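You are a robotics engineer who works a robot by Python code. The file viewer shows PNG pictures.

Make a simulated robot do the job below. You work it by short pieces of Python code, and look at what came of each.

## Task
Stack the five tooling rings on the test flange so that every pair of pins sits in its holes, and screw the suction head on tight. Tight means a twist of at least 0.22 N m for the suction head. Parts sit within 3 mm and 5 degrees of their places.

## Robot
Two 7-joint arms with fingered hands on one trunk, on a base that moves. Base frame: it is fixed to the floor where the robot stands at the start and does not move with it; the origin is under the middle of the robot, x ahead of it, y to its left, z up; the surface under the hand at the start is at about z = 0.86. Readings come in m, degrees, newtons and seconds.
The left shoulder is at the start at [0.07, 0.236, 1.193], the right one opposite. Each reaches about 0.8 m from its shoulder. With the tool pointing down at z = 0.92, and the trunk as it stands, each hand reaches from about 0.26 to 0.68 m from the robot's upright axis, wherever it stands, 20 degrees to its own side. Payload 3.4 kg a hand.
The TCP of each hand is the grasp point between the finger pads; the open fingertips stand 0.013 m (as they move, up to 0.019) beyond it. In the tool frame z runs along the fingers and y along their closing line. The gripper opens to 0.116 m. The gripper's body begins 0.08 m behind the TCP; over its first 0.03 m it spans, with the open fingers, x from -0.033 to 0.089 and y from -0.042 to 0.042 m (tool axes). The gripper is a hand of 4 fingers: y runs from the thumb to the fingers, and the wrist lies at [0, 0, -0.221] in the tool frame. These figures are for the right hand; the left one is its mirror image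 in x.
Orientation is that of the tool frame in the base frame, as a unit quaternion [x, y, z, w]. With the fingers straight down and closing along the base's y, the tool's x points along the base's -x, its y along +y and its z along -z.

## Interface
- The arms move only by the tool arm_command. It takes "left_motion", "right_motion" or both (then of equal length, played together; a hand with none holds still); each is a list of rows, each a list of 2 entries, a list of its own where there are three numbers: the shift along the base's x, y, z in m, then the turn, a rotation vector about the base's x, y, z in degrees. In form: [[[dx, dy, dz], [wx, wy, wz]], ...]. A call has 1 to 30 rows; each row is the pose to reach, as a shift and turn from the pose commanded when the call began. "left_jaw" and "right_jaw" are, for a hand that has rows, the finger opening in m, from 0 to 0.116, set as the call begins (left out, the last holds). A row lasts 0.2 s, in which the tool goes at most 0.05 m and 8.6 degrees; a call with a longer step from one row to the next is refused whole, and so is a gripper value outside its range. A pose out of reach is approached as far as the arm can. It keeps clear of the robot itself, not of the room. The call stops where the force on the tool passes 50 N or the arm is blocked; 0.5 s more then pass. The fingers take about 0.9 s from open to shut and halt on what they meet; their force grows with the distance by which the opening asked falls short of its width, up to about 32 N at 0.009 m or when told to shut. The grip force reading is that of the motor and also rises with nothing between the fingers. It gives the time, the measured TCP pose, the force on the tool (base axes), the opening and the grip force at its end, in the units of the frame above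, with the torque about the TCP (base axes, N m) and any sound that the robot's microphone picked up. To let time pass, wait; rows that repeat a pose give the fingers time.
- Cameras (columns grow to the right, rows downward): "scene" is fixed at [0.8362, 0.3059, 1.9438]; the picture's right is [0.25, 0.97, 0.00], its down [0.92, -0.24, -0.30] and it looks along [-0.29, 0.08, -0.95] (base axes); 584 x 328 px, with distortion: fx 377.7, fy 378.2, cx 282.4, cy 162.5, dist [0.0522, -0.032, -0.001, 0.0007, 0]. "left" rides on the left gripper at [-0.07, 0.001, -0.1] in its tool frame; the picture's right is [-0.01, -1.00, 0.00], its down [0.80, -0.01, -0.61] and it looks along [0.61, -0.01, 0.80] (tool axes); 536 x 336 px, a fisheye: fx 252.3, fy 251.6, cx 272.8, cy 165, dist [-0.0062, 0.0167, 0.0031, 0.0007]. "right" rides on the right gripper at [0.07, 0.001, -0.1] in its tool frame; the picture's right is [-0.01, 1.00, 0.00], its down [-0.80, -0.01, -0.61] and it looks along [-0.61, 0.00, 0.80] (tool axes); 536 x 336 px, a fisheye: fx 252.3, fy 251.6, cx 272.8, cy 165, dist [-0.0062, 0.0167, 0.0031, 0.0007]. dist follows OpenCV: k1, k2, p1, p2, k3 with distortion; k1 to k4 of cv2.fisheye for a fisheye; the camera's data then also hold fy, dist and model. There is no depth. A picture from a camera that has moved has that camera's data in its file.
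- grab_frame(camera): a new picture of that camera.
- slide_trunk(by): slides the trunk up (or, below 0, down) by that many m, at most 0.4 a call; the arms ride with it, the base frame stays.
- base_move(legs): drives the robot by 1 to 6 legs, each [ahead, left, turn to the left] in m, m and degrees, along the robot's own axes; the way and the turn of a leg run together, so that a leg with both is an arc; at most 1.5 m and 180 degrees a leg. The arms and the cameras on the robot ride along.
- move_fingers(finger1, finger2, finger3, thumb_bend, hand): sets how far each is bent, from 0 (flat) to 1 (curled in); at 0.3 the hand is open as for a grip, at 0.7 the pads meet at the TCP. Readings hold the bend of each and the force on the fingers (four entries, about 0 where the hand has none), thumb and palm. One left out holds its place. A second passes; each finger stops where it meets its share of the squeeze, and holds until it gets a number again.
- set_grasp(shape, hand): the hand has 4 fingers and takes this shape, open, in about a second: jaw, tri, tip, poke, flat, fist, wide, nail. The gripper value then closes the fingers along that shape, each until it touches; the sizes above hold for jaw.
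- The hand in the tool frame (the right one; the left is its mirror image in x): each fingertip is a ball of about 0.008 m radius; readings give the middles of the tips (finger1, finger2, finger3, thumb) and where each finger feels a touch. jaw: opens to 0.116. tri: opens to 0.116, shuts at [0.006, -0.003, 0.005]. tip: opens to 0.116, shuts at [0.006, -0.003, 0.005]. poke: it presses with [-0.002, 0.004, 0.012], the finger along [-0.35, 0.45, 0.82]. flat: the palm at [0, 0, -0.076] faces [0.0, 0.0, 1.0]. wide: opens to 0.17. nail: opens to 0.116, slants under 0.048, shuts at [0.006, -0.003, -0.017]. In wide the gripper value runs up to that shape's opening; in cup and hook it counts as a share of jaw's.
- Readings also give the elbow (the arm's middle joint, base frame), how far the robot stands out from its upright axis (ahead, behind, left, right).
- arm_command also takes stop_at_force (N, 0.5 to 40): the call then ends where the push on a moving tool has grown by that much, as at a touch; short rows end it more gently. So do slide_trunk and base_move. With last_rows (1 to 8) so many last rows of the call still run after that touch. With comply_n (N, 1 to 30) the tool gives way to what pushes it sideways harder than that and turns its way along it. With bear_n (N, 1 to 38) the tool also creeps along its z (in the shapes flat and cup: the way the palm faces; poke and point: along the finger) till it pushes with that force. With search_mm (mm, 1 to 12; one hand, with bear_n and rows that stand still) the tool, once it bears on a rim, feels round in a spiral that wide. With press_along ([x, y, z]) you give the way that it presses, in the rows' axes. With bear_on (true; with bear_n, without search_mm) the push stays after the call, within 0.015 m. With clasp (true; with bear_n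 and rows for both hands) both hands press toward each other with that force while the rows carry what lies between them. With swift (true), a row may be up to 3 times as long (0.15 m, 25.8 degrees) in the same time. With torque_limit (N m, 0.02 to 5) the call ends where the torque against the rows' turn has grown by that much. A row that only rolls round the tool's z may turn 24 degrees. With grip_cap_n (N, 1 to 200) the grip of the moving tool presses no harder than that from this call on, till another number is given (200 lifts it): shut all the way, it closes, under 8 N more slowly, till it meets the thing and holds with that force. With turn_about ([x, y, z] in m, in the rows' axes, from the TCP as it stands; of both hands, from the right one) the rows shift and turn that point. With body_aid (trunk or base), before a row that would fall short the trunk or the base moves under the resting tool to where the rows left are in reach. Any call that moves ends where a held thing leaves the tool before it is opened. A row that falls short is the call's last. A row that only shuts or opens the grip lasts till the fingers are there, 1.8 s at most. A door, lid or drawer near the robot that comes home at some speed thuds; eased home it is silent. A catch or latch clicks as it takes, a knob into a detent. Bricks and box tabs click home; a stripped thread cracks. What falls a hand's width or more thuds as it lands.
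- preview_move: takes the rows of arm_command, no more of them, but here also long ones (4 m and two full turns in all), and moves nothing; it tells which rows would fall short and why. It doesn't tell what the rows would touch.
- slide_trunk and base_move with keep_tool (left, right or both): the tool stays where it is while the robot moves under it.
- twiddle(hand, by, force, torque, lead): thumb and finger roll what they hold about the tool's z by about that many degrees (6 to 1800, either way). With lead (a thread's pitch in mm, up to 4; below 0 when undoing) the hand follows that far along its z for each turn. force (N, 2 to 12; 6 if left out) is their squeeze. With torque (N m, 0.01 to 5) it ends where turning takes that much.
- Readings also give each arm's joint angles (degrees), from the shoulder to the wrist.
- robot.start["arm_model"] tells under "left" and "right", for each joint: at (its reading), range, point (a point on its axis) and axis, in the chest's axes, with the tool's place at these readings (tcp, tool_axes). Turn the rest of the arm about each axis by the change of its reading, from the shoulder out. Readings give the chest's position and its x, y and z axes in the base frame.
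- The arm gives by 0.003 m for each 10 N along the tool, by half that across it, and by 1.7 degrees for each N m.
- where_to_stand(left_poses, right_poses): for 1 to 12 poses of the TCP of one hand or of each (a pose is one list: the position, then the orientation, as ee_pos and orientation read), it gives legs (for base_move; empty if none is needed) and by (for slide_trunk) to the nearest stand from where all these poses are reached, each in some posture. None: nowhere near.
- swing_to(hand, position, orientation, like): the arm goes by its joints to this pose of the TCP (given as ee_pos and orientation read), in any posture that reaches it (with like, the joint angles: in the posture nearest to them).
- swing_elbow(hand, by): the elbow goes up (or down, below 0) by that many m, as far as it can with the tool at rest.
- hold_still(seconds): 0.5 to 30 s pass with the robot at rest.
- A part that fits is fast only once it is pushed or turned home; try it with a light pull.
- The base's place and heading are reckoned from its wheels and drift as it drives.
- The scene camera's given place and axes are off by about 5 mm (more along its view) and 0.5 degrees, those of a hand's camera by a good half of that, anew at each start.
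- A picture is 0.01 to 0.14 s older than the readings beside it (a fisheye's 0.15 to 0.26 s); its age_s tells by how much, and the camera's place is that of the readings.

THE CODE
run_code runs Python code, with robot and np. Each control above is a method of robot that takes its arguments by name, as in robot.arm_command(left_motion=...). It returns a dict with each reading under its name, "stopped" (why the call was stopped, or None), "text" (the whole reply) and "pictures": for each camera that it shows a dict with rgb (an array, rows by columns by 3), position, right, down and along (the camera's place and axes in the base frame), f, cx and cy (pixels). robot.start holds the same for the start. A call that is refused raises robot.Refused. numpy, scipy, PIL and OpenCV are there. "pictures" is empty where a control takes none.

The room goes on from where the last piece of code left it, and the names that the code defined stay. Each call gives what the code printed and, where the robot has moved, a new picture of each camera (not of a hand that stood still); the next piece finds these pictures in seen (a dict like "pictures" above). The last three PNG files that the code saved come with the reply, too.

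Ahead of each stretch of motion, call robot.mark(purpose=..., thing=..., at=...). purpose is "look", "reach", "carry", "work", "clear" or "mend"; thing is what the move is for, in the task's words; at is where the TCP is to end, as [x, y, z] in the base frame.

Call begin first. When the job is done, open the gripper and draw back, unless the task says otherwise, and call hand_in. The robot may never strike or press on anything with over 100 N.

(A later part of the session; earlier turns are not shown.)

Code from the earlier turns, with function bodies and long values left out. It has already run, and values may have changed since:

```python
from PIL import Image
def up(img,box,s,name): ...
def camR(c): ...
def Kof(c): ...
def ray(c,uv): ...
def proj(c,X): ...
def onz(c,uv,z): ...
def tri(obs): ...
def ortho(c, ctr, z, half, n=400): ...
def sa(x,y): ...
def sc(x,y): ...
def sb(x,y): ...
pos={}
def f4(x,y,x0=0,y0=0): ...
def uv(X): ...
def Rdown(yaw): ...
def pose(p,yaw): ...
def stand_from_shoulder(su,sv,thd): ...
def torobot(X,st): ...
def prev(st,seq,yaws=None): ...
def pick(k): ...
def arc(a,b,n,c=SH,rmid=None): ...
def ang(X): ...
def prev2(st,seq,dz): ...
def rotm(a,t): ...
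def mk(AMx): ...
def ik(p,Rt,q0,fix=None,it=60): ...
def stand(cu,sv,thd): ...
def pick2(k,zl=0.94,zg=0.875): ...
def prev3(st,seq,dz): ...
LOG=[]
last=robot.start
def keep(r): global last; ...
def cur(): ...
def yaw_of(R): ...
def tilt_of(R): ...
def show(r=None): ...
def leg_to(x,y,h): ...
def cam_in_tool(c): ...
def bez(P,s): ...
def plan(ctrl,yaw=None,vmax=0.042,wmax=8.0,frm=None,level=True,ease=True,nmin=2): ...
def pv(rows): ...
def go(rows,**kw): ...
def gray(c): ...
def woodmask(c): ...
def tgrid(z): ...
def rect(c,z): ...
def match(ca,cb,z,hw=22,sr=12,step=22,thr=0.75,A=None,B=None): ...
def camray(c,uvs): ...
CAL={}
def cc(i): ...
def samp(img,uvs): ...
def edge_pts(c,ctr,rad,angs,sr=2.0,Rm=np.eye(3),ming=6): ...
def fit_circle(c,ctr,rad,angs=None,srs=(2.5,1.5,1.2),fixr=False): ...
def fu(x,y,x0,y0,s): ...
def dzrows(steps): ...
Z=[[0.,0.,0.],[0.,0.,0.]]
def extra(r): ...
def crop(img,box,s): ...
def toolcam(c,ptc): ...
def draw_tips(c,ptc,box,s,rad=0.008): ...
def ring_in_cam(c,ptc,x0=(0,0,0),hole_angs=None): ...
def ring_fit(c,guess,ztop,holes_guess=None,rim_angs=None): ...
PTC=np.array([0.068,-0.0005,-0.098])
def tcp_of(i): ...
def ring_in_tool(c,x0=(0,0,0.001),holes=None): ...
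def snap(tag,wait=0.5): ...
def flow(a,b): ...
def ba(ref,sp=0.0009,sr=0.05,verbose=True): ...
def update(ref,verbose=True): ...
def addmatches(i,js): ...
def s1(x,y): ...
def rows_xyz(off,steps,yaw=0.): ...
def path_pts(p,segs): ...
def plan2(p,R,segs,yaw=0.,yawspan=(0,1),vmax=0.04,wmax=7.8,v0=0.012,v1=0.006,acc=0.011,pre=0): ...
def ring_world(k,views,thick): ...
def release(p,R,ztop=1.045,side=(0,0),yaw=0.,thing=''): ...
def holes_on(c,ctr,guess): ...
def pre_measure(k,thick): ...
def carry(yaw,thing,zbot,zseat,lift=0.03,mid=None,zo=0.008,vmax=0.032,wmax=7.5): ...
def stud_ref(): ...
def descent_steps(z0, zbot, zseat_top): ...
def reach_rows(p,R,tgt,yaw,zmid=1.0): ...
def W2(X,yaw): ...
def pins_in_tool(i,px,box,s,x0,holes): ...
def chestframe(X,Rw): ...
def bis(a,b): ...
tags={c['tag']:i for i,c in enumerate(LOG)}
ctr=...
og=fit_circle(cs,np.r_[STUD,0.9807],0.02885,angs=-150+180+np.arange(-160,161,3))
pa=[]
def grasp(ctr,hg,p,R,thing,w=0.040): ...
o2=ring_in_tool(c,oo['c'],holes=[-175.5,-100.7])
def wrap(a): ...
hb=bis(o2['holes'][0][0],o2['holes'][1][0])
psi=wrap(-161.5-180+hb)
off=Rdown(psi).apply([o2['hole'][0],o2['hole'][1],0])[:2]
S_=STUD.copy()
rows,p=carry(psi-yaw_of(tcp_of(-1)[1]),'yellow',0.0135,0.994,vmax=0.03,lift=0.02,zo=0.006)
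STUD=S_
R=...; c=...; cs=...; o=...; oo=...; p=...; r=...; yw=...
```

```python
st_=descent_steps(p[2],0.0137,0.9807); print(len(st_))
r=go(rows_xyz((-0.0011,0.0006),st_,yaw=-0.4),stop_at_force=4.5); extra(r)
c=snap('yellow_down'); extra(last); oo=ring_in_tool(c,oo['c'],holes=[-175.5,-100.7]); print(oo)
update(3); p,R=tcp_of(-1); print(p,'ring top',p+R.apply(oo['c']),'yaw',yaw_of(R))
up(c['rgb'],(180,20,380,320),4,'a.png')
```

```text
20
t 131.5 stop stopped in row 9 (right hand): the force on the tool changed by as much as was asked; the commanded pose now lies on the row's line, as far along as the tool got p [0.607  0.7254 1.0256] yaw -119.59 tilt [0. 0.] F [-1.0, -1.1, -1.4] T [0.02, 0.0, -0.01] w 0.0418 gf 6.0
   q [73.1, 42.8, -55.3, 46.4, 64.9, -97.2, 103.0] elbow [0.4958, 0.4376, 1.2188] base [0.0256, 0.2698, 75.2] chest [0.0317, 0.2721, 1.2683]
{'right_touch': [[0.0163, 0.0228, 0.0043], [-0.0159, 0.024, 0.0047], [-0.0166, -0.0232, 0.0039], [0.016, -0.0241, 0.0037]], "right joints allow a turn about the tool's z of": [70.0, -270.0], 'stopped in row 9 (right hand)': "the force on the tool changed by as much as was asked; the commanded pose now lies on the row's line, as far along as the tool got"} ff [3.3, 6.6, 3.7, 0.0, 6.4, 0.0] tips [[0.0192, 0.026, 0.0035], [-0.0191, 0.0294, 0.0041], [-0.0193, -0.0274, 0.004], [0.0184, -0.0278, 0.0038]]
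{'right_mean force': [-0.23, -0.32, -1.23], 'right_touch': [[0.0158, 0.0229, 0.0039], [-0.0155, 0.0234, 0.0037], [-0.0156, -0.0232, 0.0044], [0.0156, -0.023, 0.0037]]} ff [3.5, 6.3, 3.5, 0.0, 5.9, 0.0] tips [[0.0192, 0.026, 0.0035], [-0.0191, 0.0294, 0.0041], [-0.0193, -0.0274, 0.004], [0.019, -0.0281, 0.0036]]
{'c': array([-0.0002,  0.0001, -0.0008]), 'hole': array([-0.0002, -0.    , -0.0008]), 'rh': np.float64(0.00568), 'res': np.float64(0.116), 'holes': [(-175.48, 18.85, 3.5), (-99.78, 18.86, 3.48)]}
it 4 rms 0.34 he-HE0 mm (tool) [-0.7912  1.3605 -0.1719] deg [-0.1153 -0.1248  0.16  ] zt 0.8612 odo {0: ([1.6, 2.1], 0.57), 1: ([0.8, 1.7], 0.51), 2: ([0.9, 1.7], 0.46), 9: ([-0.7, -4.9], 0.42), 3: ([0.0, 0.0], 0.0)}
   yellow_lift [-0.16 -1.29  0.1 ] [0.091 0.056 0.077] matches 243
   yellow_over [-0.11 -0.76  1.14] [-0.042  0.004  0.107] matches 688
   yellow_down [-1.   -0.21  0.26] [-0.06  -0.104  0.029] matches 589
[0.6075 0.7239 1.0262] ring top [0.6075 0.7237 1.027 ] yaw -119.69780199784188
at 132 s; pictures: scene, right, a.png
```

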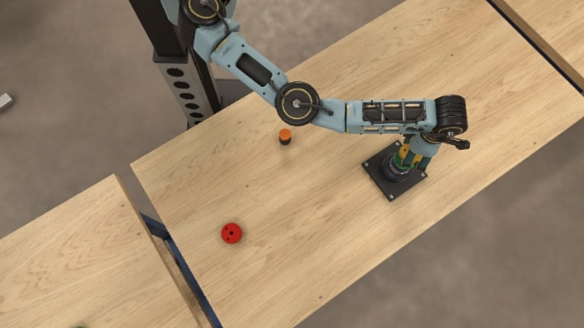

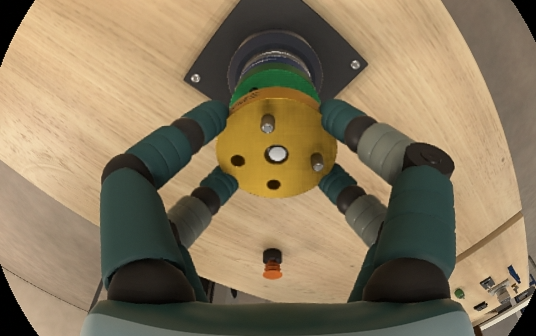

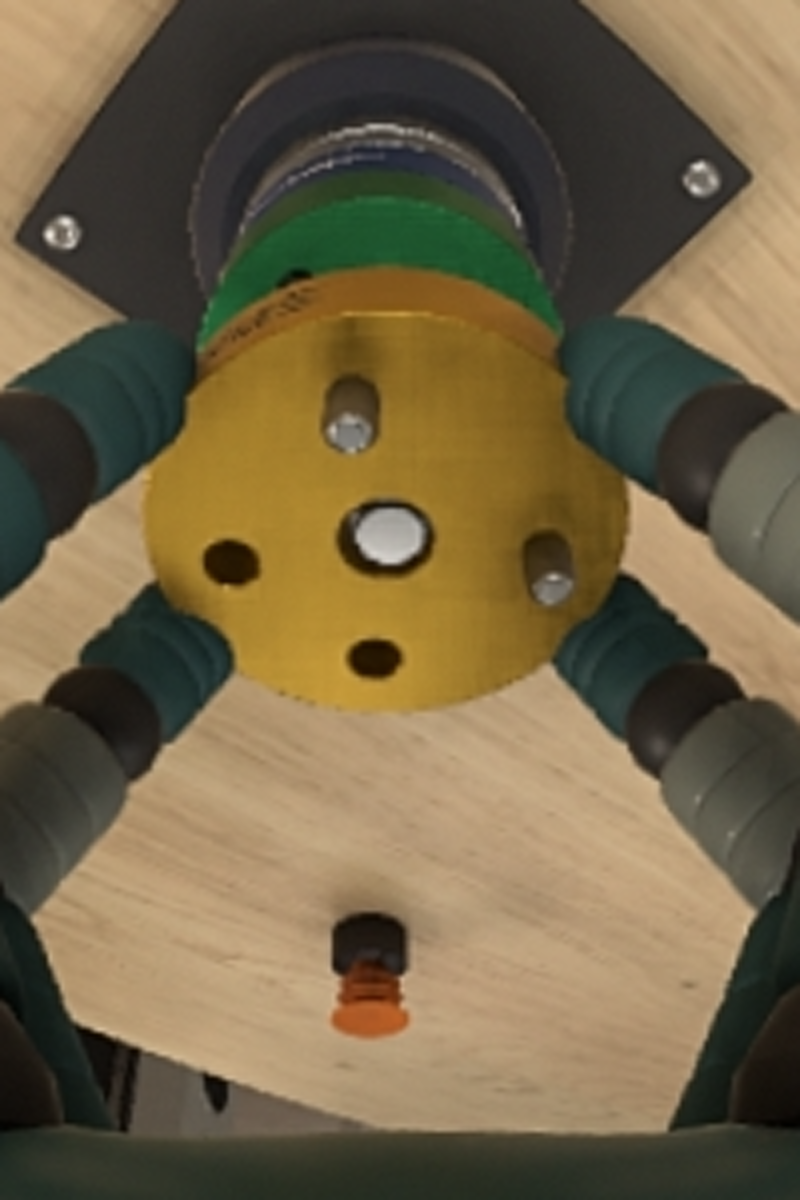

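```python
t=toolcam(LOG[-1],PTC)
for dzz in (0.0005,0.001,0.0015):
    k=fit_circle(t,oo['hole']+[0.0,0.0004,dzz],0.004,srs=(1.2,0.8)); d=k[0]-oo['hole']; print(dzz,'tip disc r',round(k[1],5),'offset tool',d*1e3,'world',R.apply(d)*1e3)
Image.fromarray(crop(LOG[-1]['rgb'],(258,138,296,171),24)).save('a.png')
c=cc(-1); yw=yaw_of(R)
print('green rim now',fit_circle(c,np.r_[STUD,0.9805],0.02895,angs=yw+180+np.arange(-55,56,3),srs=(2,1.2,1.0),fixr=True)[:3], p+R.apply(oo['hole']))
```

```text
0.0005 tip disc r 0.00401 offset tool [0.1769 0.5423 0.5   ] world [ 0.56   -0.1142 -0.4987]
0.001 tip disc r 0.00403 offset tool [-0.1713  0.5477  1.    ] world [ 0.3935 -0.4186 -0.9996]
0.0015 tip disc r 0.00405 offset tool [-0.5146  0.5487  1.5   ] world [ 0.2257 -0.7165 -1.5006]
green rim now (array([0.607 , 0.7232, 0.9805]), 0.02895, np.float64(0.00011460386809253147)) [0.6074 0.7237 1.027 ]
at 132 s; pictures: a.png
```

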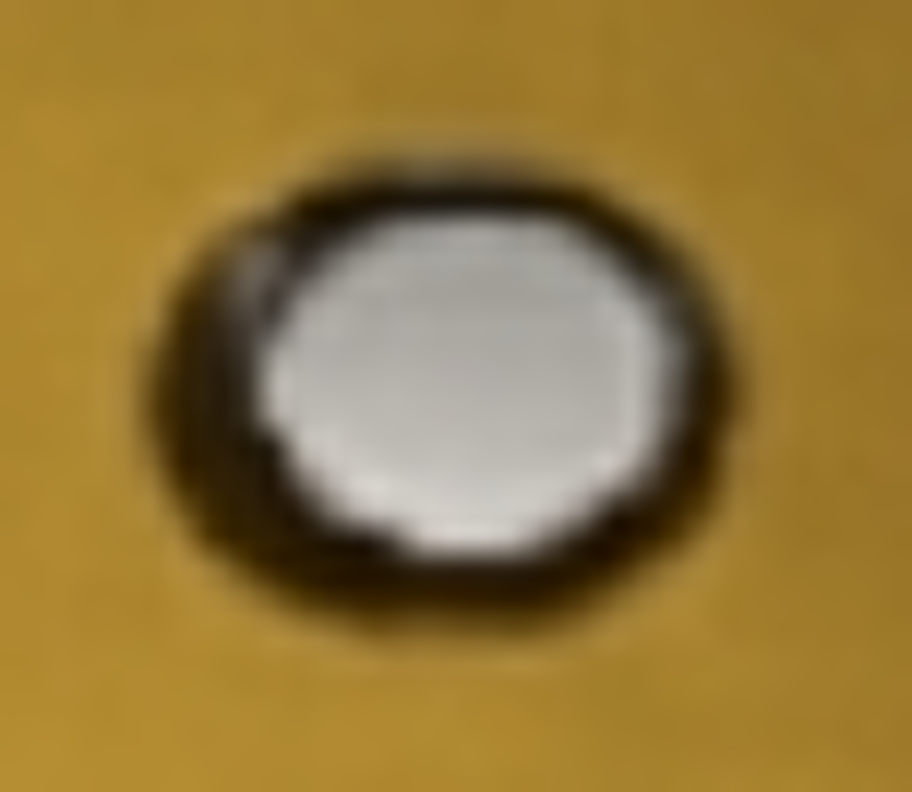

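```python
st_=[0.0005,0]+[-0.0012,-0.0015,-0.002]+descent_steps(p[2]-0.0042,0.0133,0.9807); print(len(st_),sum(st_)+p[2])
r=go(rows_xyz((0.00035,-0.0005),st_,yaw=0.2),stop_at_force=4.5); extra(r)
c=snap('yellow_down2'); extra(last); oo=ring_in_tool(c,oo['c'],holes=[-175.5,-100.7]); print(oo)
update(3); p,R=tcp_of(-1); print(p,'ring top',p+R.apply(oo['c']),'yaw',yaw_of(R))
up(c['rgb'],(180,20,380,320),4,'a.png')
```

```text
17 0.992
t 136.4 stop stopped in row 17 (right hand): the force on the tool changed by as much as was asked; the commanded pose now lies on the row's line, as far along as the tool got p [0.6061 0.7244 0.9936] yaw -119.17 tilt [-0.12  0.2 ] F [-0.4, -0.2, 1.2] T [-0.04, 0.03, 0.03] w 0.0419 gf 6.7
   q [69.9, 41.9, -54.9, 44.7, 64.6, -93.6, 101.8] elbow [0.4917, 0.4381, 1.2084] base [0.0256, 0.2698, 75.2] chest [0.031, 0.2719, 1.2684]
{'right_touch': [[0.0157, 0.0227, 0.0037], [-0.0161, 0.0242, 0.0035], [-0.0159, -0.0227, 0.0044], [0.0161, -0.0228, 0.0046]], "right joints allow a turn about the tool's z of": [70.0, -270.0], 'stopped in row 17 (right hand)': "the force on the tool changed by as much as was asked; the commanded pose now lies on the row's line, as far along as the tool got"} ff [3.3, 6.3, 3.7, 0.1, 6.0, 0.0] tips [[0.0196, 0.0276, 0.0042], [-0.0191, 0.0294, 0.0041], [-0.0191, -0.0264, 0.0038], [0.019, -0.0281, 0.0036]]
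{'right_mean force': [-0.26, 0.25, 0.3], 'right_touch': [[0.0156, 0.0231, 0.0033], [-0.0165, 0.024, 0.0036], [-0.0161, -0.0237, 0.0038], [0.015, -0.0235, 0.0046]]} ff [2.7, 5.8, 3.1, 0.0, 6.5, 0.1] tips [[0.0196, 0.0276, 0.0042], [-0.0191, 0.0294, 0.0041], [-0.0188, -0.0265, 0.004], [0.018, -0.0281, 0.0043]]
{'c': array([-0.    ,  0.0001, -0.0009]), 'hole': array([-0.0002,  0.0002, -0.0009]), 'rh': np.float64(0.00589), 'res': np.float64(0.111), 'holes': [(-173.56, 19.17, 1.87), (-99.72, 19.02, 3.5)]}
it 4 rms 0.33 he-HE0 mm (tool) [-0.8193  1.4074 -0.1882] deg [-0.1166 -0.1236  0.1573] zt 0.8612 odo {0: ([1.6, 2.0], 0.57), 1: ([0.9, 1.7], 0.51), 2: ([0.9, 1.6], 0.46), 9: ([-0.7, -5.0], 0.42), 3: ([0.0, 0.0], 0.0)}
   yellow_over [-0.14 -0.64  1.11] [-0.042  0.005  0.112] matches 864
   yellow_down [-1.05 -0.08  0.24] [-0.06  -0.104  0.035] matches 777
   yellow_down2 [ 0.4  -1.31  0.59] [-0.021  0.021 -0.075] matches 659
[0.6072 0.7239 0.9943] ring top [0.6072 0.7239 0.9952] yaw -119.30186995619496
at 137 s; pictures: scene, right, a.png
```

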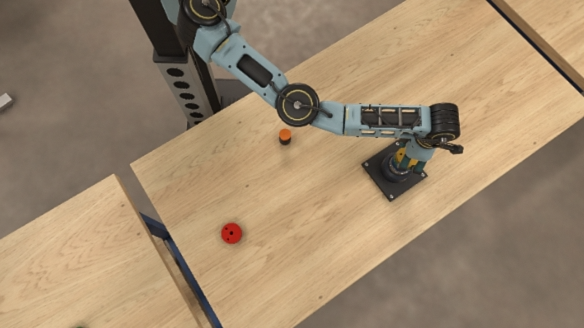

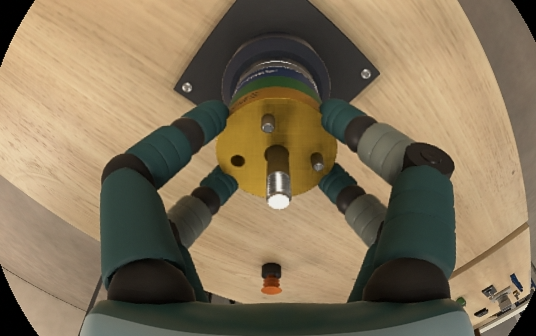

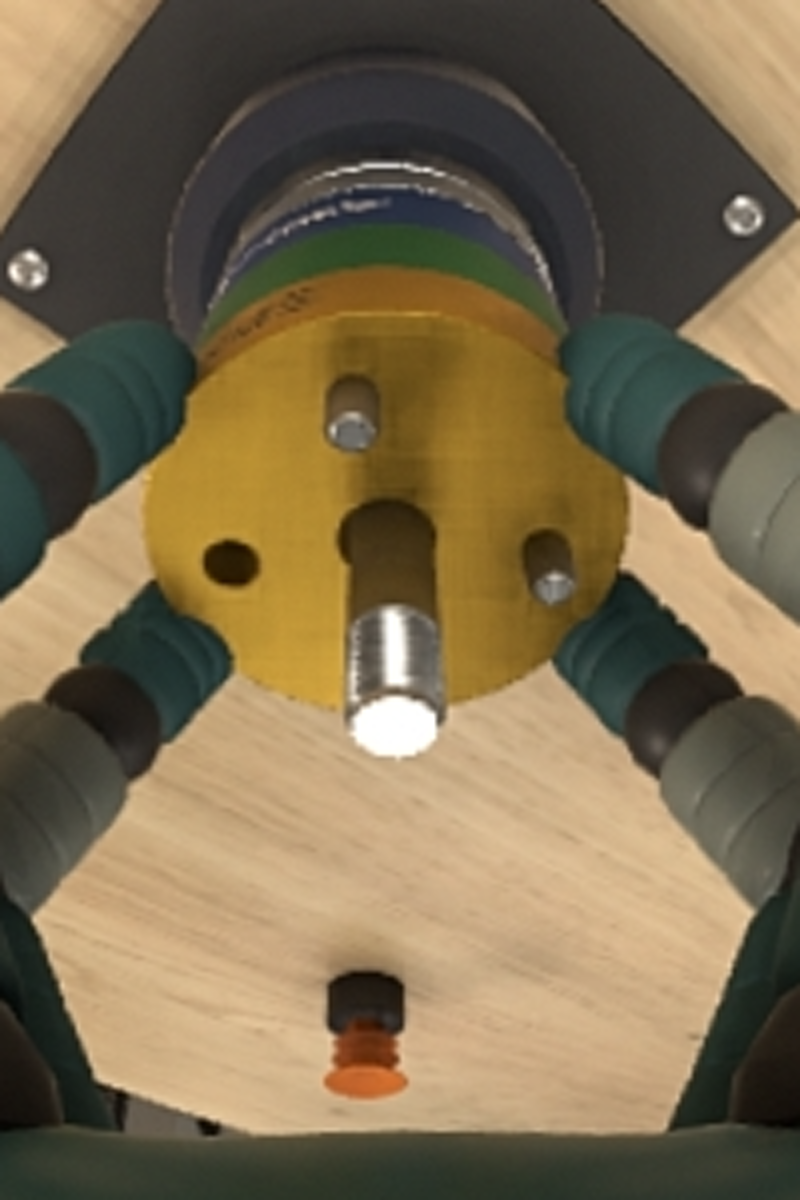

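```python
r=release(p,R,side=(0.002,-0.012),thing='yellow tooling ring',ztop=1.055)
c=snap('yellow_left'); update(3); tags={c['tag']:i for i,c in enumerate(LOG)}
cs=cc(-1); oy=fit_circle(cs,np.r_[STUD,0.9950],0.02885,angs=yaw_of(cur()[1])+180+np.arange(-160,161,3)); print('yellow top',oy[:3],holes_on(cs,oy[0],[-124,161]))
up(c['rgb'],(190,20,350,180),7,'a.png')
pos['red']=np.array([0.6735,0.2160,0.881])
rr=ring_world('red',[0,1,2],0.020)
print(tri([(cc(i),proj(cc(i),rr[i]['c'])[0]) for i in range(3)]))
p,R=tcp_of(-1); RD=np.r_[rr[-1]['c'][:2],0.907]; y0=yaw_of(R)
rows=reach_rows(p,R,RD,0,zmid=1.0); print(len(rows))
def W2(X,yaw): return [[float(a) for a in np.array(X)-p],[0,0,float(yaw-y0)]]
trip=rows+[W2([RD[0],RD[1],0.89],y0),W2([RD[0],RD[1],0.87],y0),W2([RD[0],RD[1],0.91],y0),W2([0.665,0.3,0.99],y0+25),W2([0.64,0.45,1.04],y0+60),W2([0.62,0.6,1.06],y0+90),W2([0.607,0.724,1.05],y0+111),W2([0.607,0.724,1.005],y0+111)]
pv(trip)
```

```text
t 139.6 stop None p [0.6077 0.7116 1.0541] yaw -119.17 tilt [0.08 0.31] F [-0.7, -0.9, 0.0] T [-0.03, 0.02, 0.0] w 0.0641 gf 0.0
   q [73.3, 46.1, -52.6, 52.2, 65.0, -101.6, 104.1] elbow [0.5025, 0.4272, 1.2268] base [0.0256, 0.2698, 75.2] chest [0.0313, 0.272, 1.2684]
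it 4 rms 0.33 he-HE0 mm (tool) [-0.8     1.4113 -0.2036] deg [-0.1153 -0.1254  0.1557] zt 0.8612 odo {0: ([1.6, 2.0], 0.57), 1: ([0.9, 1.7], 0.51), 2: ([0.9, 1.6], 0.46), 9: ([-0.7, -4.9], 0.42), 3: ([0.0, 0.0], 0.0)}
   yellow_down [-1.09 -0.1   0.21] [-0.068 -0.106  0.039] matches 981
   yellow_down2 [ 0.35 -1.34  0.56] [-0.028  0.021 -0.07 ] matches 837
   yellow_left [0.55 0.39 0.19] [ 0.086  0.021 -0.025] matches 979
yellow top (array([0.607 , 0.7235, 0.995 ]), np.float64(0.028959656681073212), np.float64(8.335152030552323e-05)) [(-123.78, 19.21), (161.36, 18.9)]
red start [0.6737 0.2143 0.8812] 0.0287 [(-40.4, 18.93), (-144.45, 19.25)]
red leg1 [0.6735 0.2154 0.8812] 0.0286 [(-40.11, 18.51), (-145.66, 18.74)]
red white_pre [0.6725 0.2128 0.8812] 0.0286 [(-40.59, 18.7), (-144.81, 18.78)]
(array([0.675 , 0.2147, 0.8792]), [array([-0.1482,  0.0246]), array([ 0.0314, -0.004 ]), array([0.2233, 0.1183])])
15
preview: every row is in reach
at 140 s; pictures: scene, right, a.png
```

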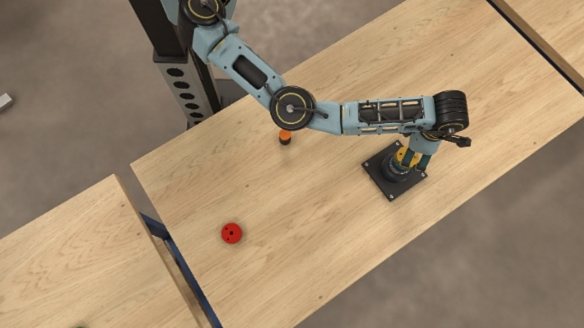

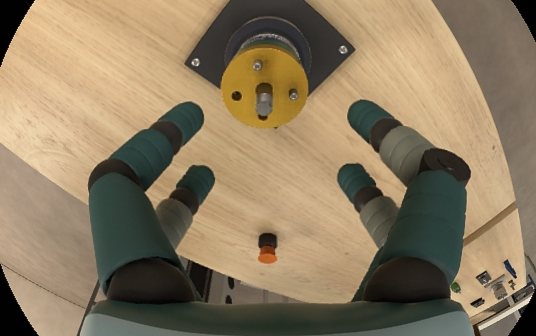

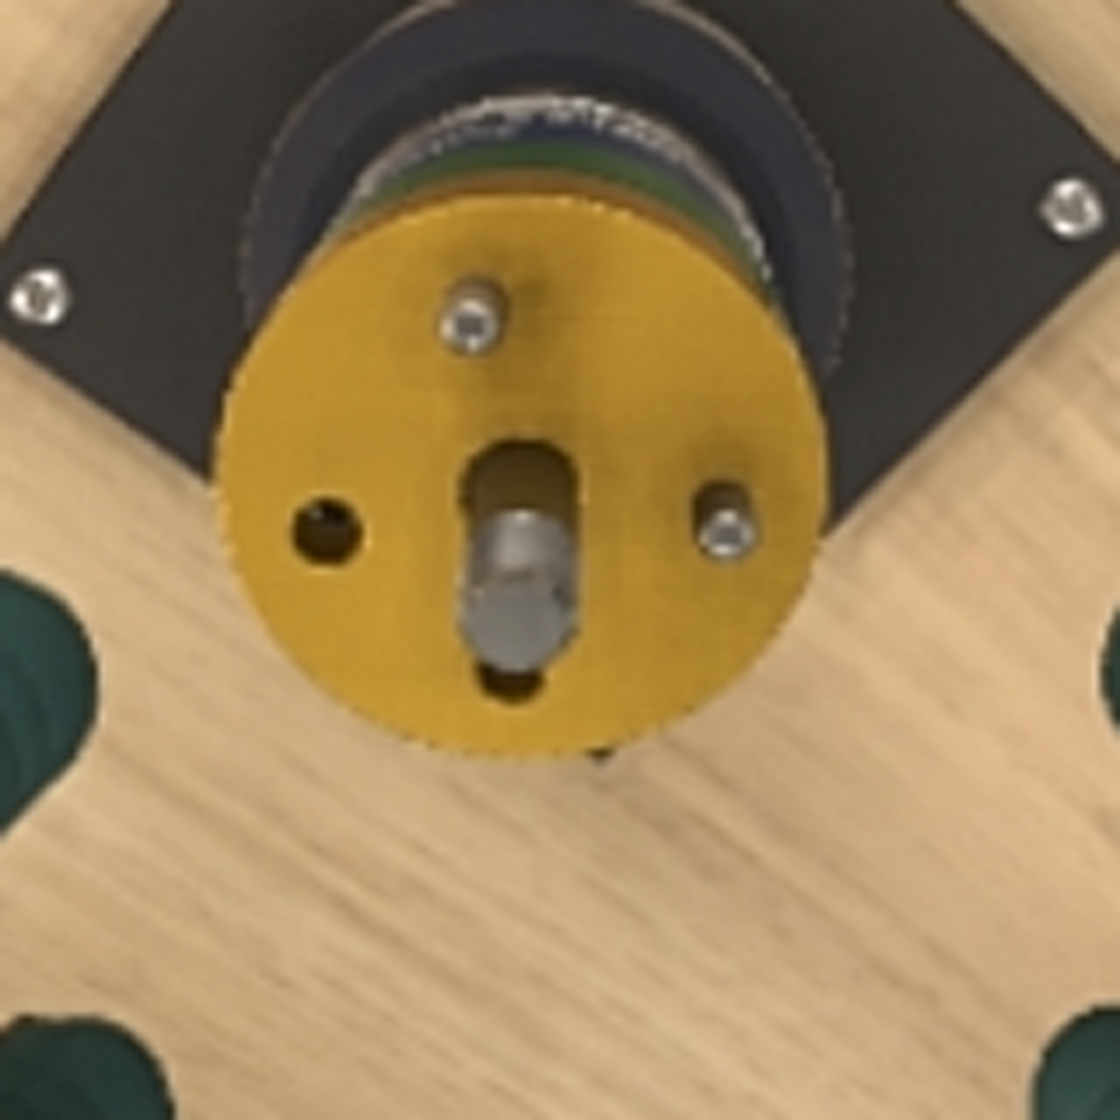

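```python
pa=[]
for q in [(469,324),(727,535)]:
    d=onz(cs,fu(*q,190,20,7),0.9950+0.0072)[0]-oy[0]; pa.append(np.degrees(np.arctan2(d[1],d[0]))); print('yellow pin',np.hypot(*d[:2]).round(4),pa[-1])
print('bisector',bis(*pa)); PINB=bis(*pa)
RD=np.array([0.675,0.2147,0.905]); rows=reach_rows(p,R,RD,0,zmid=1.0)
robot.mark(purpose='reach',thing='red tooling ring',at=[0.675,0.2147,0.875])
r=go(rows); c=snap('red_pre'); up(c['rgb'],(180,40,380,220),6,'b.png')
update(3); pos['red']=np.array([0.675,0.2147,0.879]); ctr,o=pre_measure('red',0.018)
p,R=tcp_of(-1); print(p,tilt_of(R))
```

```text
yellow pin 0.0191 71.66273373794755
yellow pin 0.0191 -33.94109366952796
bisector 18.860820034209798
t 144.0 stop None p [0.6758 0.2137 0.9043] yaw -119.33 tilt [ 0.06 -0.1 ] F [-0.1, -0.5, 0.0] T [-0.02, -0.03, -0.01] w 0.0641 gf 0.1
   q [50.9, 123.8, -104.3, 96.9, 112.9, -42.5, 64.5] elbow [0.4816, 0.114, 1.3405] base [0.0256, 0.2698, 75.2] chest [0.033, 0.2683, 1.2662]
it 4 rms 0.33 he-HE0 mm (tool) [-0.7823  1.3699 -0.2501] deg [-0.1148 -0.1269  0.1542] zt 0.8612 odo {0: ([1.5, 2.0], 0.56), 1: ([0.8, 1.6], 0.5), 2: ([0.8, 1.6], 0.46), 9: ([-0.7, -5.0], 0.42), 3: ([0.0, 0.0], 0.0)}
   yellow_down2 [ 0.39 -1.38  0.57] [-0.031  0.019 -0.07 ] matches 837
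   yellow_left [0.59 0.36 0.21] [ 0.082  0.02  -0.024] matches 986
   red_pre [-0.38  0.92 -0.25] [0.062 0.025 0.006] matches 210
red [0.6751 0.2145 0.8792] R 0.02881 top by size 0.879 thick 0.0178 [(-39.57, 19.03), (-144.68, 18.94)]
[0.6756 0.2153 0.9047] [ 0.1065 -0.149 ]
at 145 s; pictures: scene, right, b.png
```

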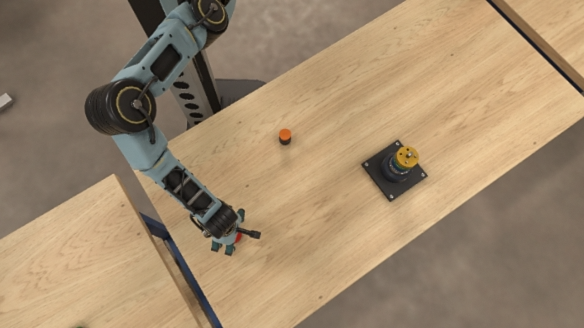

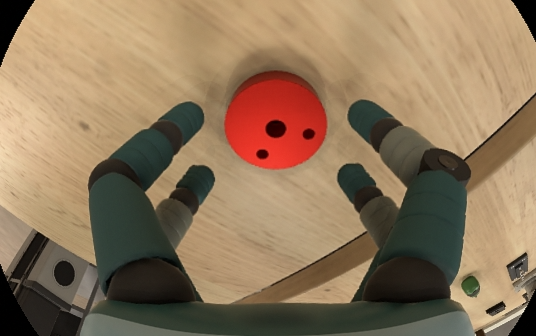

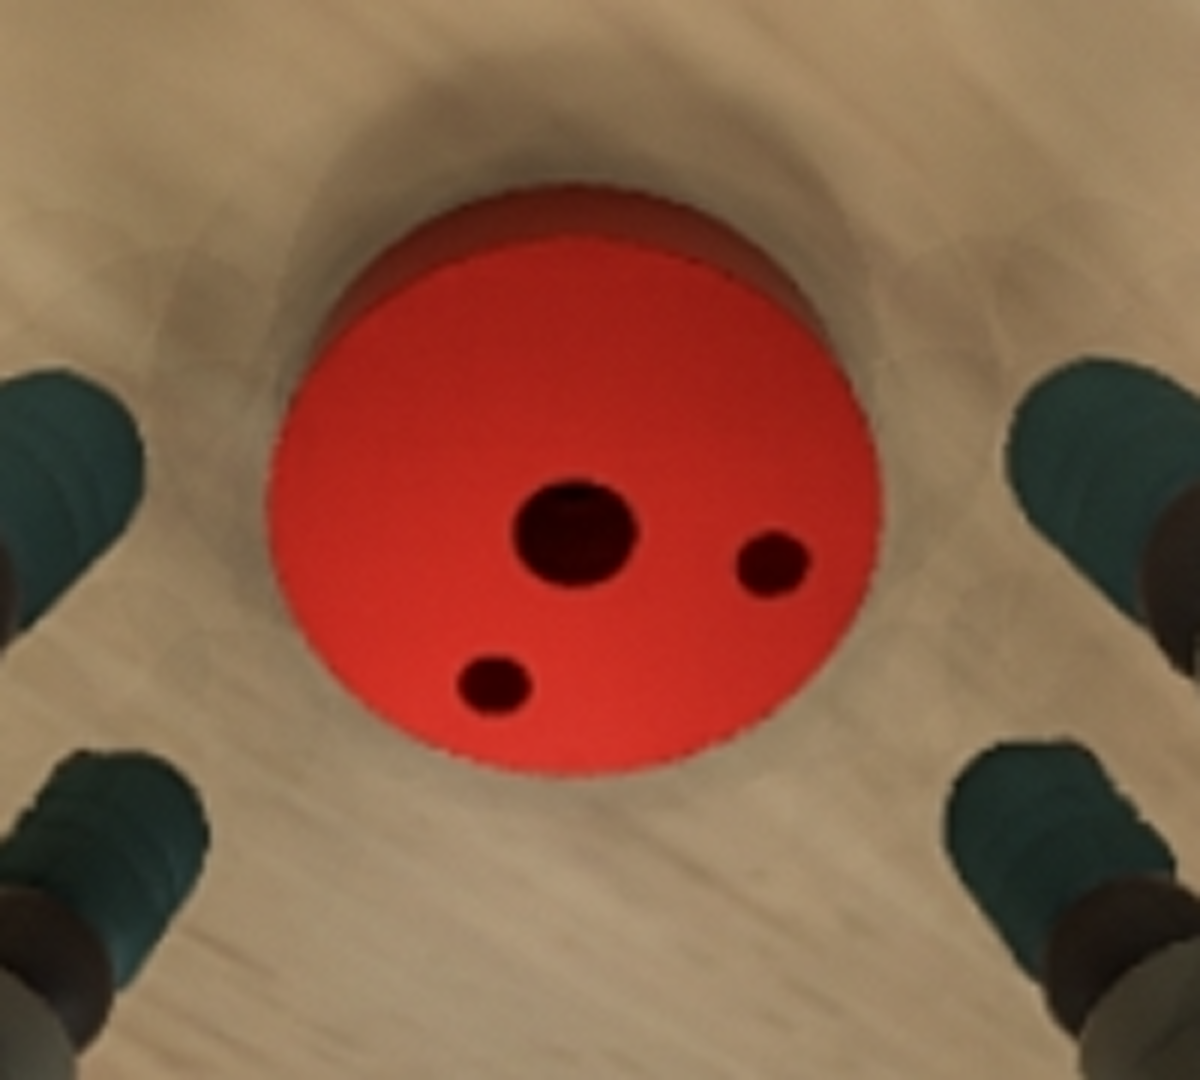

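```python
r=grasp(ctr,0.0140,p,R,'red tooling ring')
c=snap('red_grip',0); yw=yaw_of(cur()[1])
oo=ring_in_tool(c,(0,0,-0.004),holes=[yw+180-h[0] for h in o['holes']]); print(oo)
up(c['rgb'],(140,70,410,230),5,'a.png')
update(3,False)
STUD=np.array([0.6072,0.7237])
hb=bis(oo['holes'][0][0],oo['holes'][1][0]); psi=wrap(PINB-180+hb); print(psi)
off=Rdown(psi).apply([oo['hole'][0],oo['hole'][1],0])[:2]
S_=STUD.copy(); STUD=S_-off
rows,p=carry(psi-yaw_of(tcp_of(-1)[1]),'red',0.014,1.009,vmax=0.036,lift=0.025,zo=0.006); STUD=S_
e=np.array(rows[-1][0]); pv(rows+[[list(e+[0,0,-0.04]),rows[-1][1]]])
```

```text
preview: every row is in reach
t 145.7 stop None p [0.6757 0.2134 0.8747] yaw -119.33 tilt [0. 0.] F [-0.2, -0.1, 0.0] T [0.0, -0.03, 0.02] w 0.0641 gf 0.0
   q [51.8, 119.3, -108.9, 93.9, 113.6, -38.4, 64.2] elbow [0.4976, 0.1252, 1.325] base [0.0256, 0.2698, 75.2] chest [0.0331, 0.2684, 1.2662]
t 147.4 stop None p [0.6757 0.2134 0.8747] yaw -119.33 tilt [ 0.06 -0.1 ] F [-0.2, -0.1, 0.5] T [-0.05, 0.0, 0.02] w 0.0427 gf 8.8
   q [51.8, 119.3, -108.9, 93.9, 113.5, -38.4, 64.2] elbow [0.4976, 0.1252, 1.325] base [0.0256, 0.2698, 75.2] chest [0.0331, 0.2684, 1.2662]
{'right_mean force': [-0.08, 0.08, -0.1], 'right_touch': [[0.015, 0.0237, 0.0053], [-0.0165, 0.0236, 0.0042], [-0.0149, -0.0238, 0.0039], [0.0157, -0.0229, 0.004]], "right joints allow a turn about the tool's z of": [140.0, -240.0]} ff [7.5, 8.0, 7.3, 0.1, 6.8, 0.0] tips [[0.0188, 0.0292, 0.0044], [-0.0191, 0.0285, 0.0043], [-0.019, -0.029, 0.0036], [0.0186, -0.0283, 0.004]]
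{'c': array([-0.0004, -0.0002, -0.0039]), 'hole': array([-0.0003, -0.0001, -0.0039]), 'rh': np.float64(0.0058), 'res': np.float64(0.076), 'holes': [(101.57, 19.02, 3.56), (-153.13, 19.03, 3.57)]}
-6.9191799657901925
21 rows
preview: every row is in reach
at 147 s; pictures: scene, right, a.png
```

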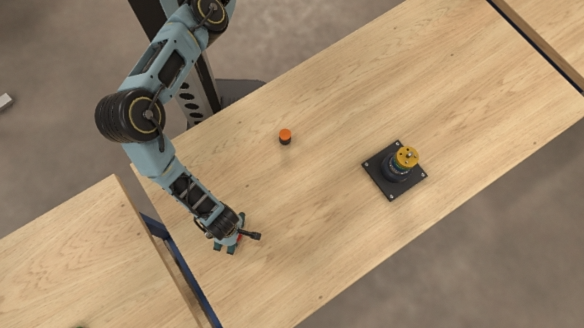

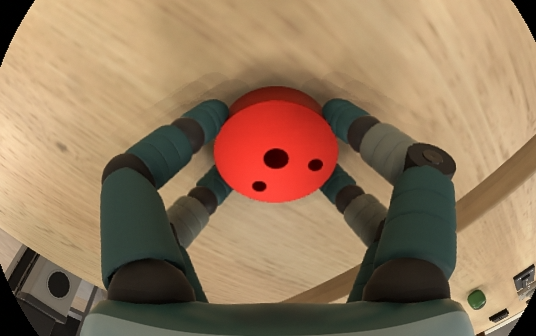

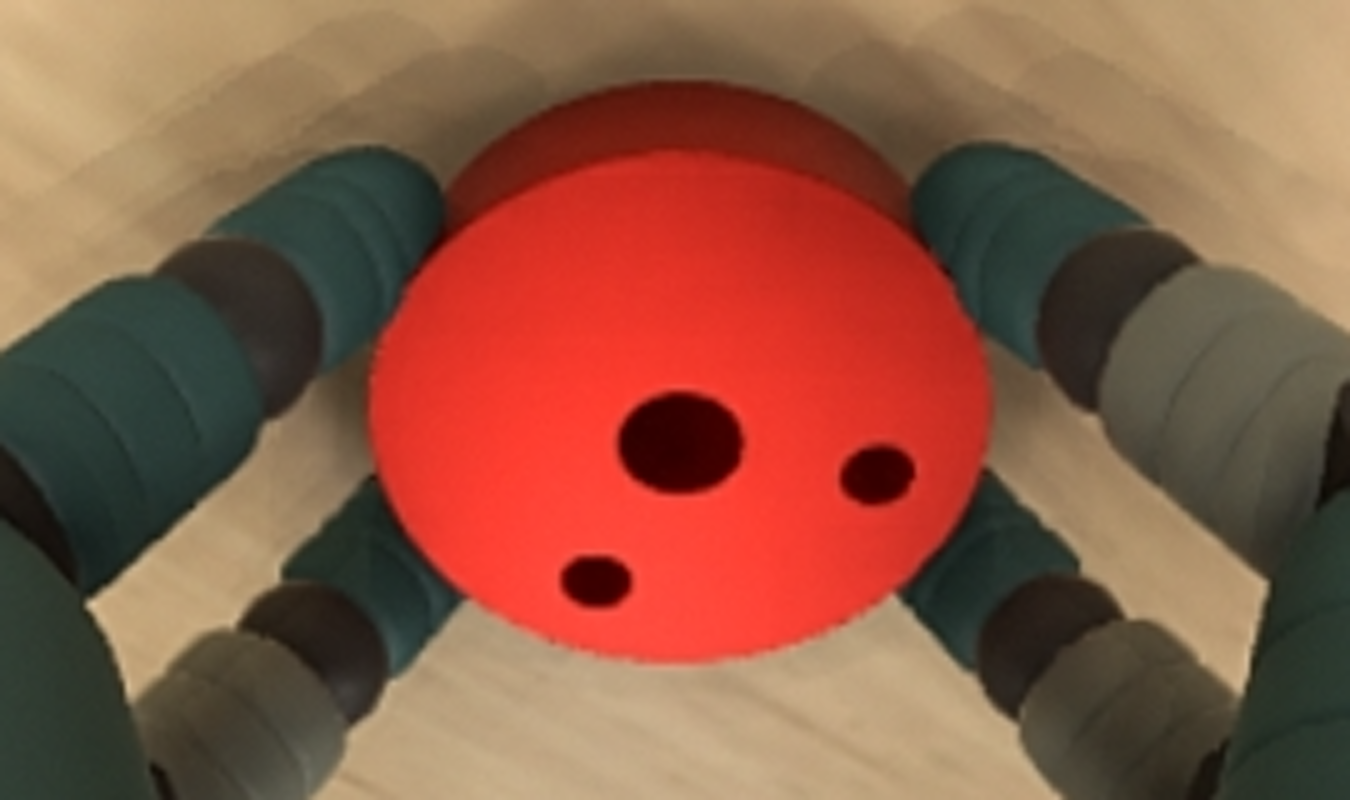

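```python
robot.mark(purpose='carry',thing='red tooling ring',at=[0.6072,0.7237,1.009])
r=go(rows); extra(r); c=snap('red_over'); oo=ring_in_tool(c,oo['c'],holes=[101.6,-153.1]); print(oo)
up(c['rgb'],(180,20,380,220),6,'a.png')
update(3); c=cc(-1); p,R=tcp_of(-1); yw=yaw_of(R)
o=fit_circle(c,np.r_[STUD,0.9950],0.02895,angs=yw+180+np.arange(-65,66,3),srs=(2,1.2,1.0),fixr=True); print('yellow rim now',o[:3])
rc=p+R.apply(oo['hole']); print('ring',rc,p+R.apply(oo['c']),'tcp',p,'tilt',tilt_of(R),'holes',[wrap(yw+180-h[0]) for h in oo['holes']])
cs=cc(tags['yellow_left']); print('yellow top (left view)',fit_circle(cs,np.r_[STUD,0.995],0.02885,angs=60+np.arange(-160,161,3))[:3],'tip',fit_circle(cs,onz(cs,fu(515,625,190,20,7),1.0262)[0],0.004,srs=(1.5,1.2))[:3])
```

```text
t 153.1 stop None p [0.6069 0.7224 1.0455] yaw -7.22 tilt [-0.26 -0.44] F [-0.1, 0.1, -0.9] T [0.04, 0.02, 0.01] w 0.0417 gf 6.6
   q [75.7, 42.5, -55.9, 45.4, 65.2, -99.7, -9.9] elbow [0.4919, 0.4399, 1.2305] base [0.0256, 0.2698, 75.2] chest [0.0306, 0.2718, 1.2698]
{'right_touch': [[0.0148, 0.0238, 0.0033], [-0.0158, 0.0239, 0.0041], [-0.0142, -0.0247, 0.0039], [0.0165, -0.0227, 0.0035]], "right joints allow a turn about the tool's z of": [180.0, -160.0]} ff [5.9, 5.6, 6.2, 0.0, 5.3, 0.0] tips [[0.0191, 0.0293, 0.0053], [-0.0191, 0.0285, 0.0043], [-0.0191, -0.0281, 0.0032], [0.0186, -0.0283, 0.004]]
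{'c': array([ 0.    ,  0.0002, -0.0037]), 'hole': array([-0.    ,  0.0002, -0.0037]), 'rh': np.float64(0.00563), 'res': np.float64(0.093), 'holes': [(101.68, 18.98, 3.43), (-152.8, 19.01, 3.34)]}
it 5 rms 0.34 he-HE0 mm (tool) [-0.7056  1.3204 -0.282 ] deg [-0.1122 -0.1334  0.1641] zt 0.8612 odo {0: ([1.5, 1.8], 0.56), 1: ([0.8, 1.5], 0.51), 2: ([0.8, 1.5], 0.46), 9: ([-0.7, -5.1], 0.42), 3: ([0.0, 0.0], 0.0)}
   red_pre [-0.39  0.65 -0.4 ] [0.053 0.038 0.01 ] matches 262
   red_grip [-0.22  1.6   1.22] [ 0.013 -0.061 -0.057] matches 209
   red_over [-1.12 -0.21 -0.73] [-0.028  0.031  0.023] matches 458
yellow rim now (array([0.6069, 0.7242, 0.995 ]), 0.02895, np.float64(0.00017727036438533635))
ring [0.6074 0.7247 1.0498] [0.6074 0.7247 1.0498] tcp [0.6073 0.7244 1.0461] tilt [-0.2156 -0.5004] holes [np.float64(71.14578244420943), np.float64(-34.37421755579055)]
yellow top (left view) (array([0.607 , 0.7235, 0.995 ]), np.float64(0.02898040461857638), np.float64(0.00010828387137600329)) tip (array([0.6076, 0.7237, 1.0262]), np.float64(0.0041785482041960175), np.float64(0.00010332775940763254))
at 154 s; pictures: scene, right, a.png
```

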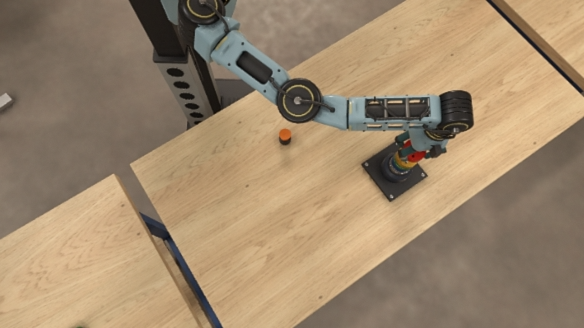

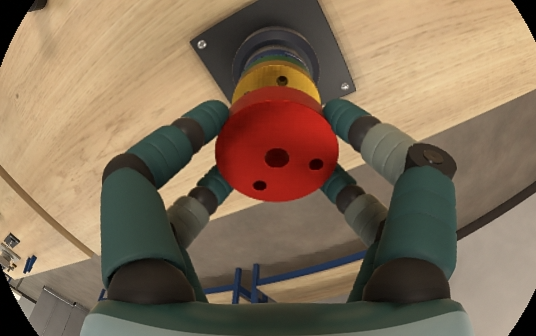

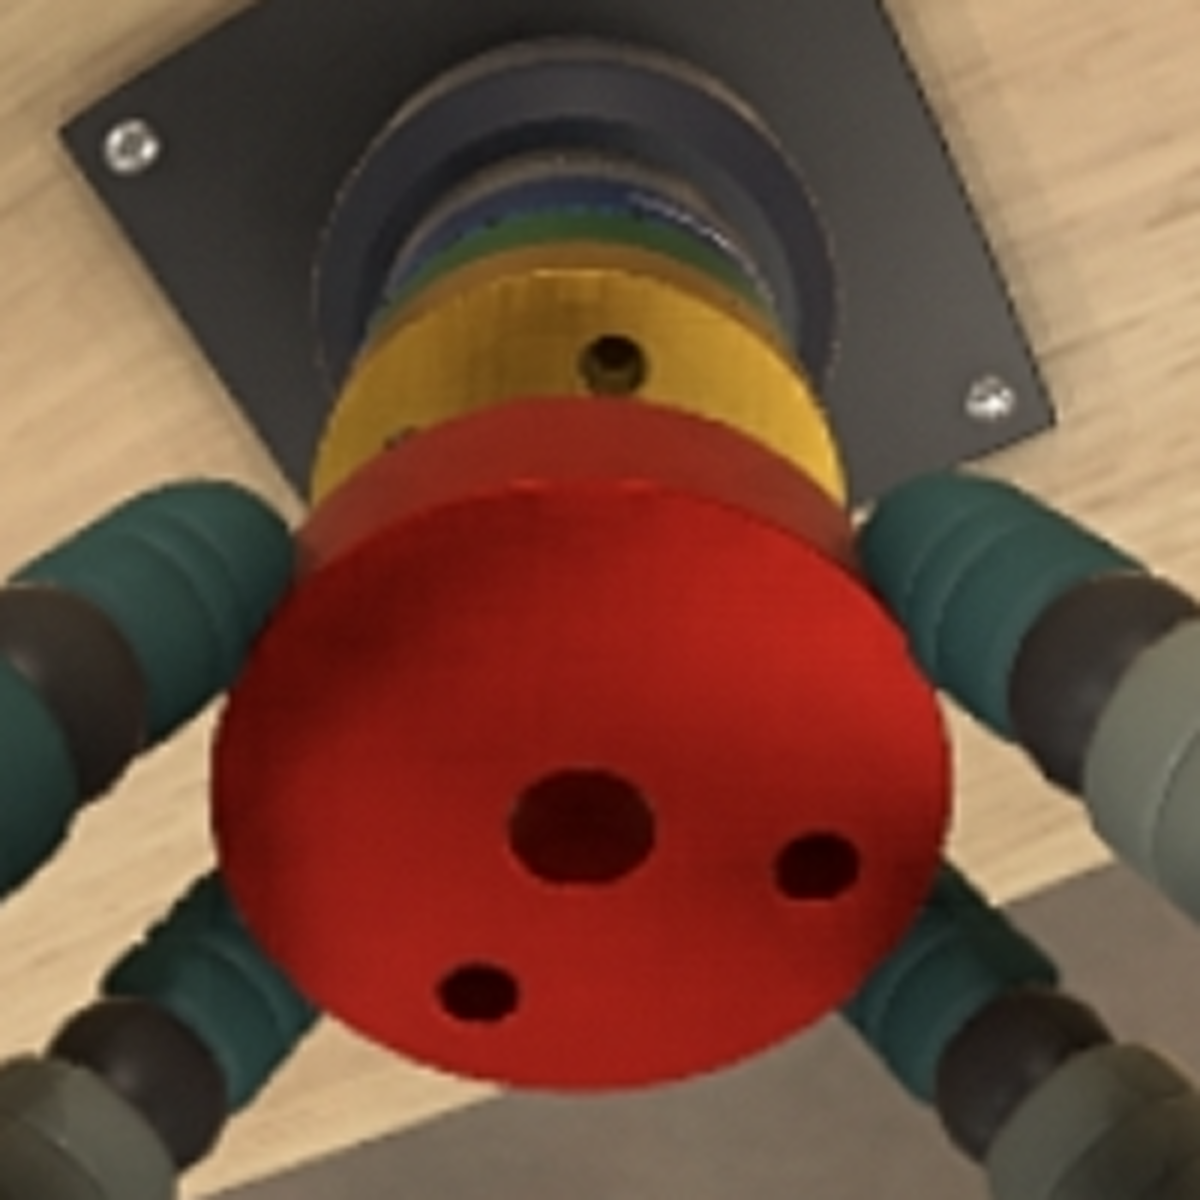

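```python
st_=descent_steps(p[2],0.0142,0.9950); print(len(st_))
rows=rows_xyz((0.0,0.0),st_,yaw=0.45)
fix=np.degrees((Rdown(yaw_of(R))*R.inv()).as_rotvec())*0.7
for i,r_ in enumerate(rows): r_[1]=[float(a) for a in np.array(r_[1])+fix*min(1,(i+1)/2)]
r=go(rows,stop_at_force=4.5); extra(r)
c=snap('red_down'); extra(last); oo=ring_in_tool(c,oo['c'],holes=[101.6,-153.1]); print(oo)
update(3); p,R=tcp_of(-1); print(p,'ring top',p+R.apply(oo['c']),'yaw',yaw_of(R),tilt_of(R))
up(c['rgb'],(180,20,380,320),4,'a.png')
```

```text
17
t 157.7 stop None p [0.6073 0.723  1.0088] yaw -6.65 tilt [-0.24 -0.1 ] F [-0.9, -0.6, 3.0] T [0.03, -0.03, 0.02] w 0.0422 gf 6.8
   q [71.5, 42.2, -55.5, 44.9, 65.0, -95.1, -10.7] elbow [0.4931, 0.4412, 1.2176] base [0.0256, 0.2698, 75.2] chest [0.0311, 0.2721, 1.2695]
{'right_touch': [[0.0148, 0.0237, 0.0044], [-0.016, 0.0242, 0.0044], [-0.0148, -0.0237, 0.0033], [0.0158, -0.0247, 0.0046]], "right joints allow a turn about the tool's z of": [180.0, -160.0]} ff [6.4, 6.1, 7.0, 0.0, 6.1, 0.0] tips [[0.0193, 0.0291, 0.0042], [-0.0191, 0.0285, 0.0043], [-0.0196, -0.0284, 0.0039], [0.0193, -0.0291, 0.004]]
{'right_mean force': [-0.37, -0.77, 3.29], 'right_touch': [[0.0148, 0.0238, 0.0044], [-0.0167, 0.0242, 0.0041], [-0.015, -0.0239, 0.004], [0.0159, -0.0235, 0.0043]]} ff [7.5, 7.5, 8.0, 0.1, 8.0, 0.0] tips [[0.0188, 0.0274, 0.0036], [-0.0189, 0.0279, 0.0047], [-0.0196, -0.0284, 0.0039], [0.0174, -0.0283, 0.0039]]
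{'c': array([ 0.0002,  0.    , -0.0043]), 'hole': array([-0.0004, -0.    , -0.0043]), 'rh': np.float64(0.00493), 'res': np.float64(0.114), 'holes': [(100.33, 18.83, 3.43), (-151.78, 18.4, 3.38)]}
it 3 rms 0.33 he-HE0 mm (tool) [-0.7218  1.3048 -0.2897] deg [-0.1125 -0.1299  0.1619] zt 0.8612 odo {0: ([1.5, 1.9], 0.56), 1: ([0.8, 1.5], 0.51), 2: ([0.8, 1.5], 0.46), 9: ([-0.7, -5.1], 0.42), 3: ([0.0, 0.0], 0.0)}
   red_grip [-0.2   1.61  1.21] [ 0.013 -0.06  -0.058] matches 209
   red_over [-1.15 -0.18 -0.71] [-0.028  0.032  0.021] matches 626
   red_down [ 0.65 -0.34 -0.02] [ 0.036 -0.023  0.046] matches 518
[0.6072 0.7243 1.0089] ring top [0.607  0.7244 1.0133] yaw -6.6371445083788885 [-0.1138  0.0058]
at 158 s; pictures: scene, right, a.png
```

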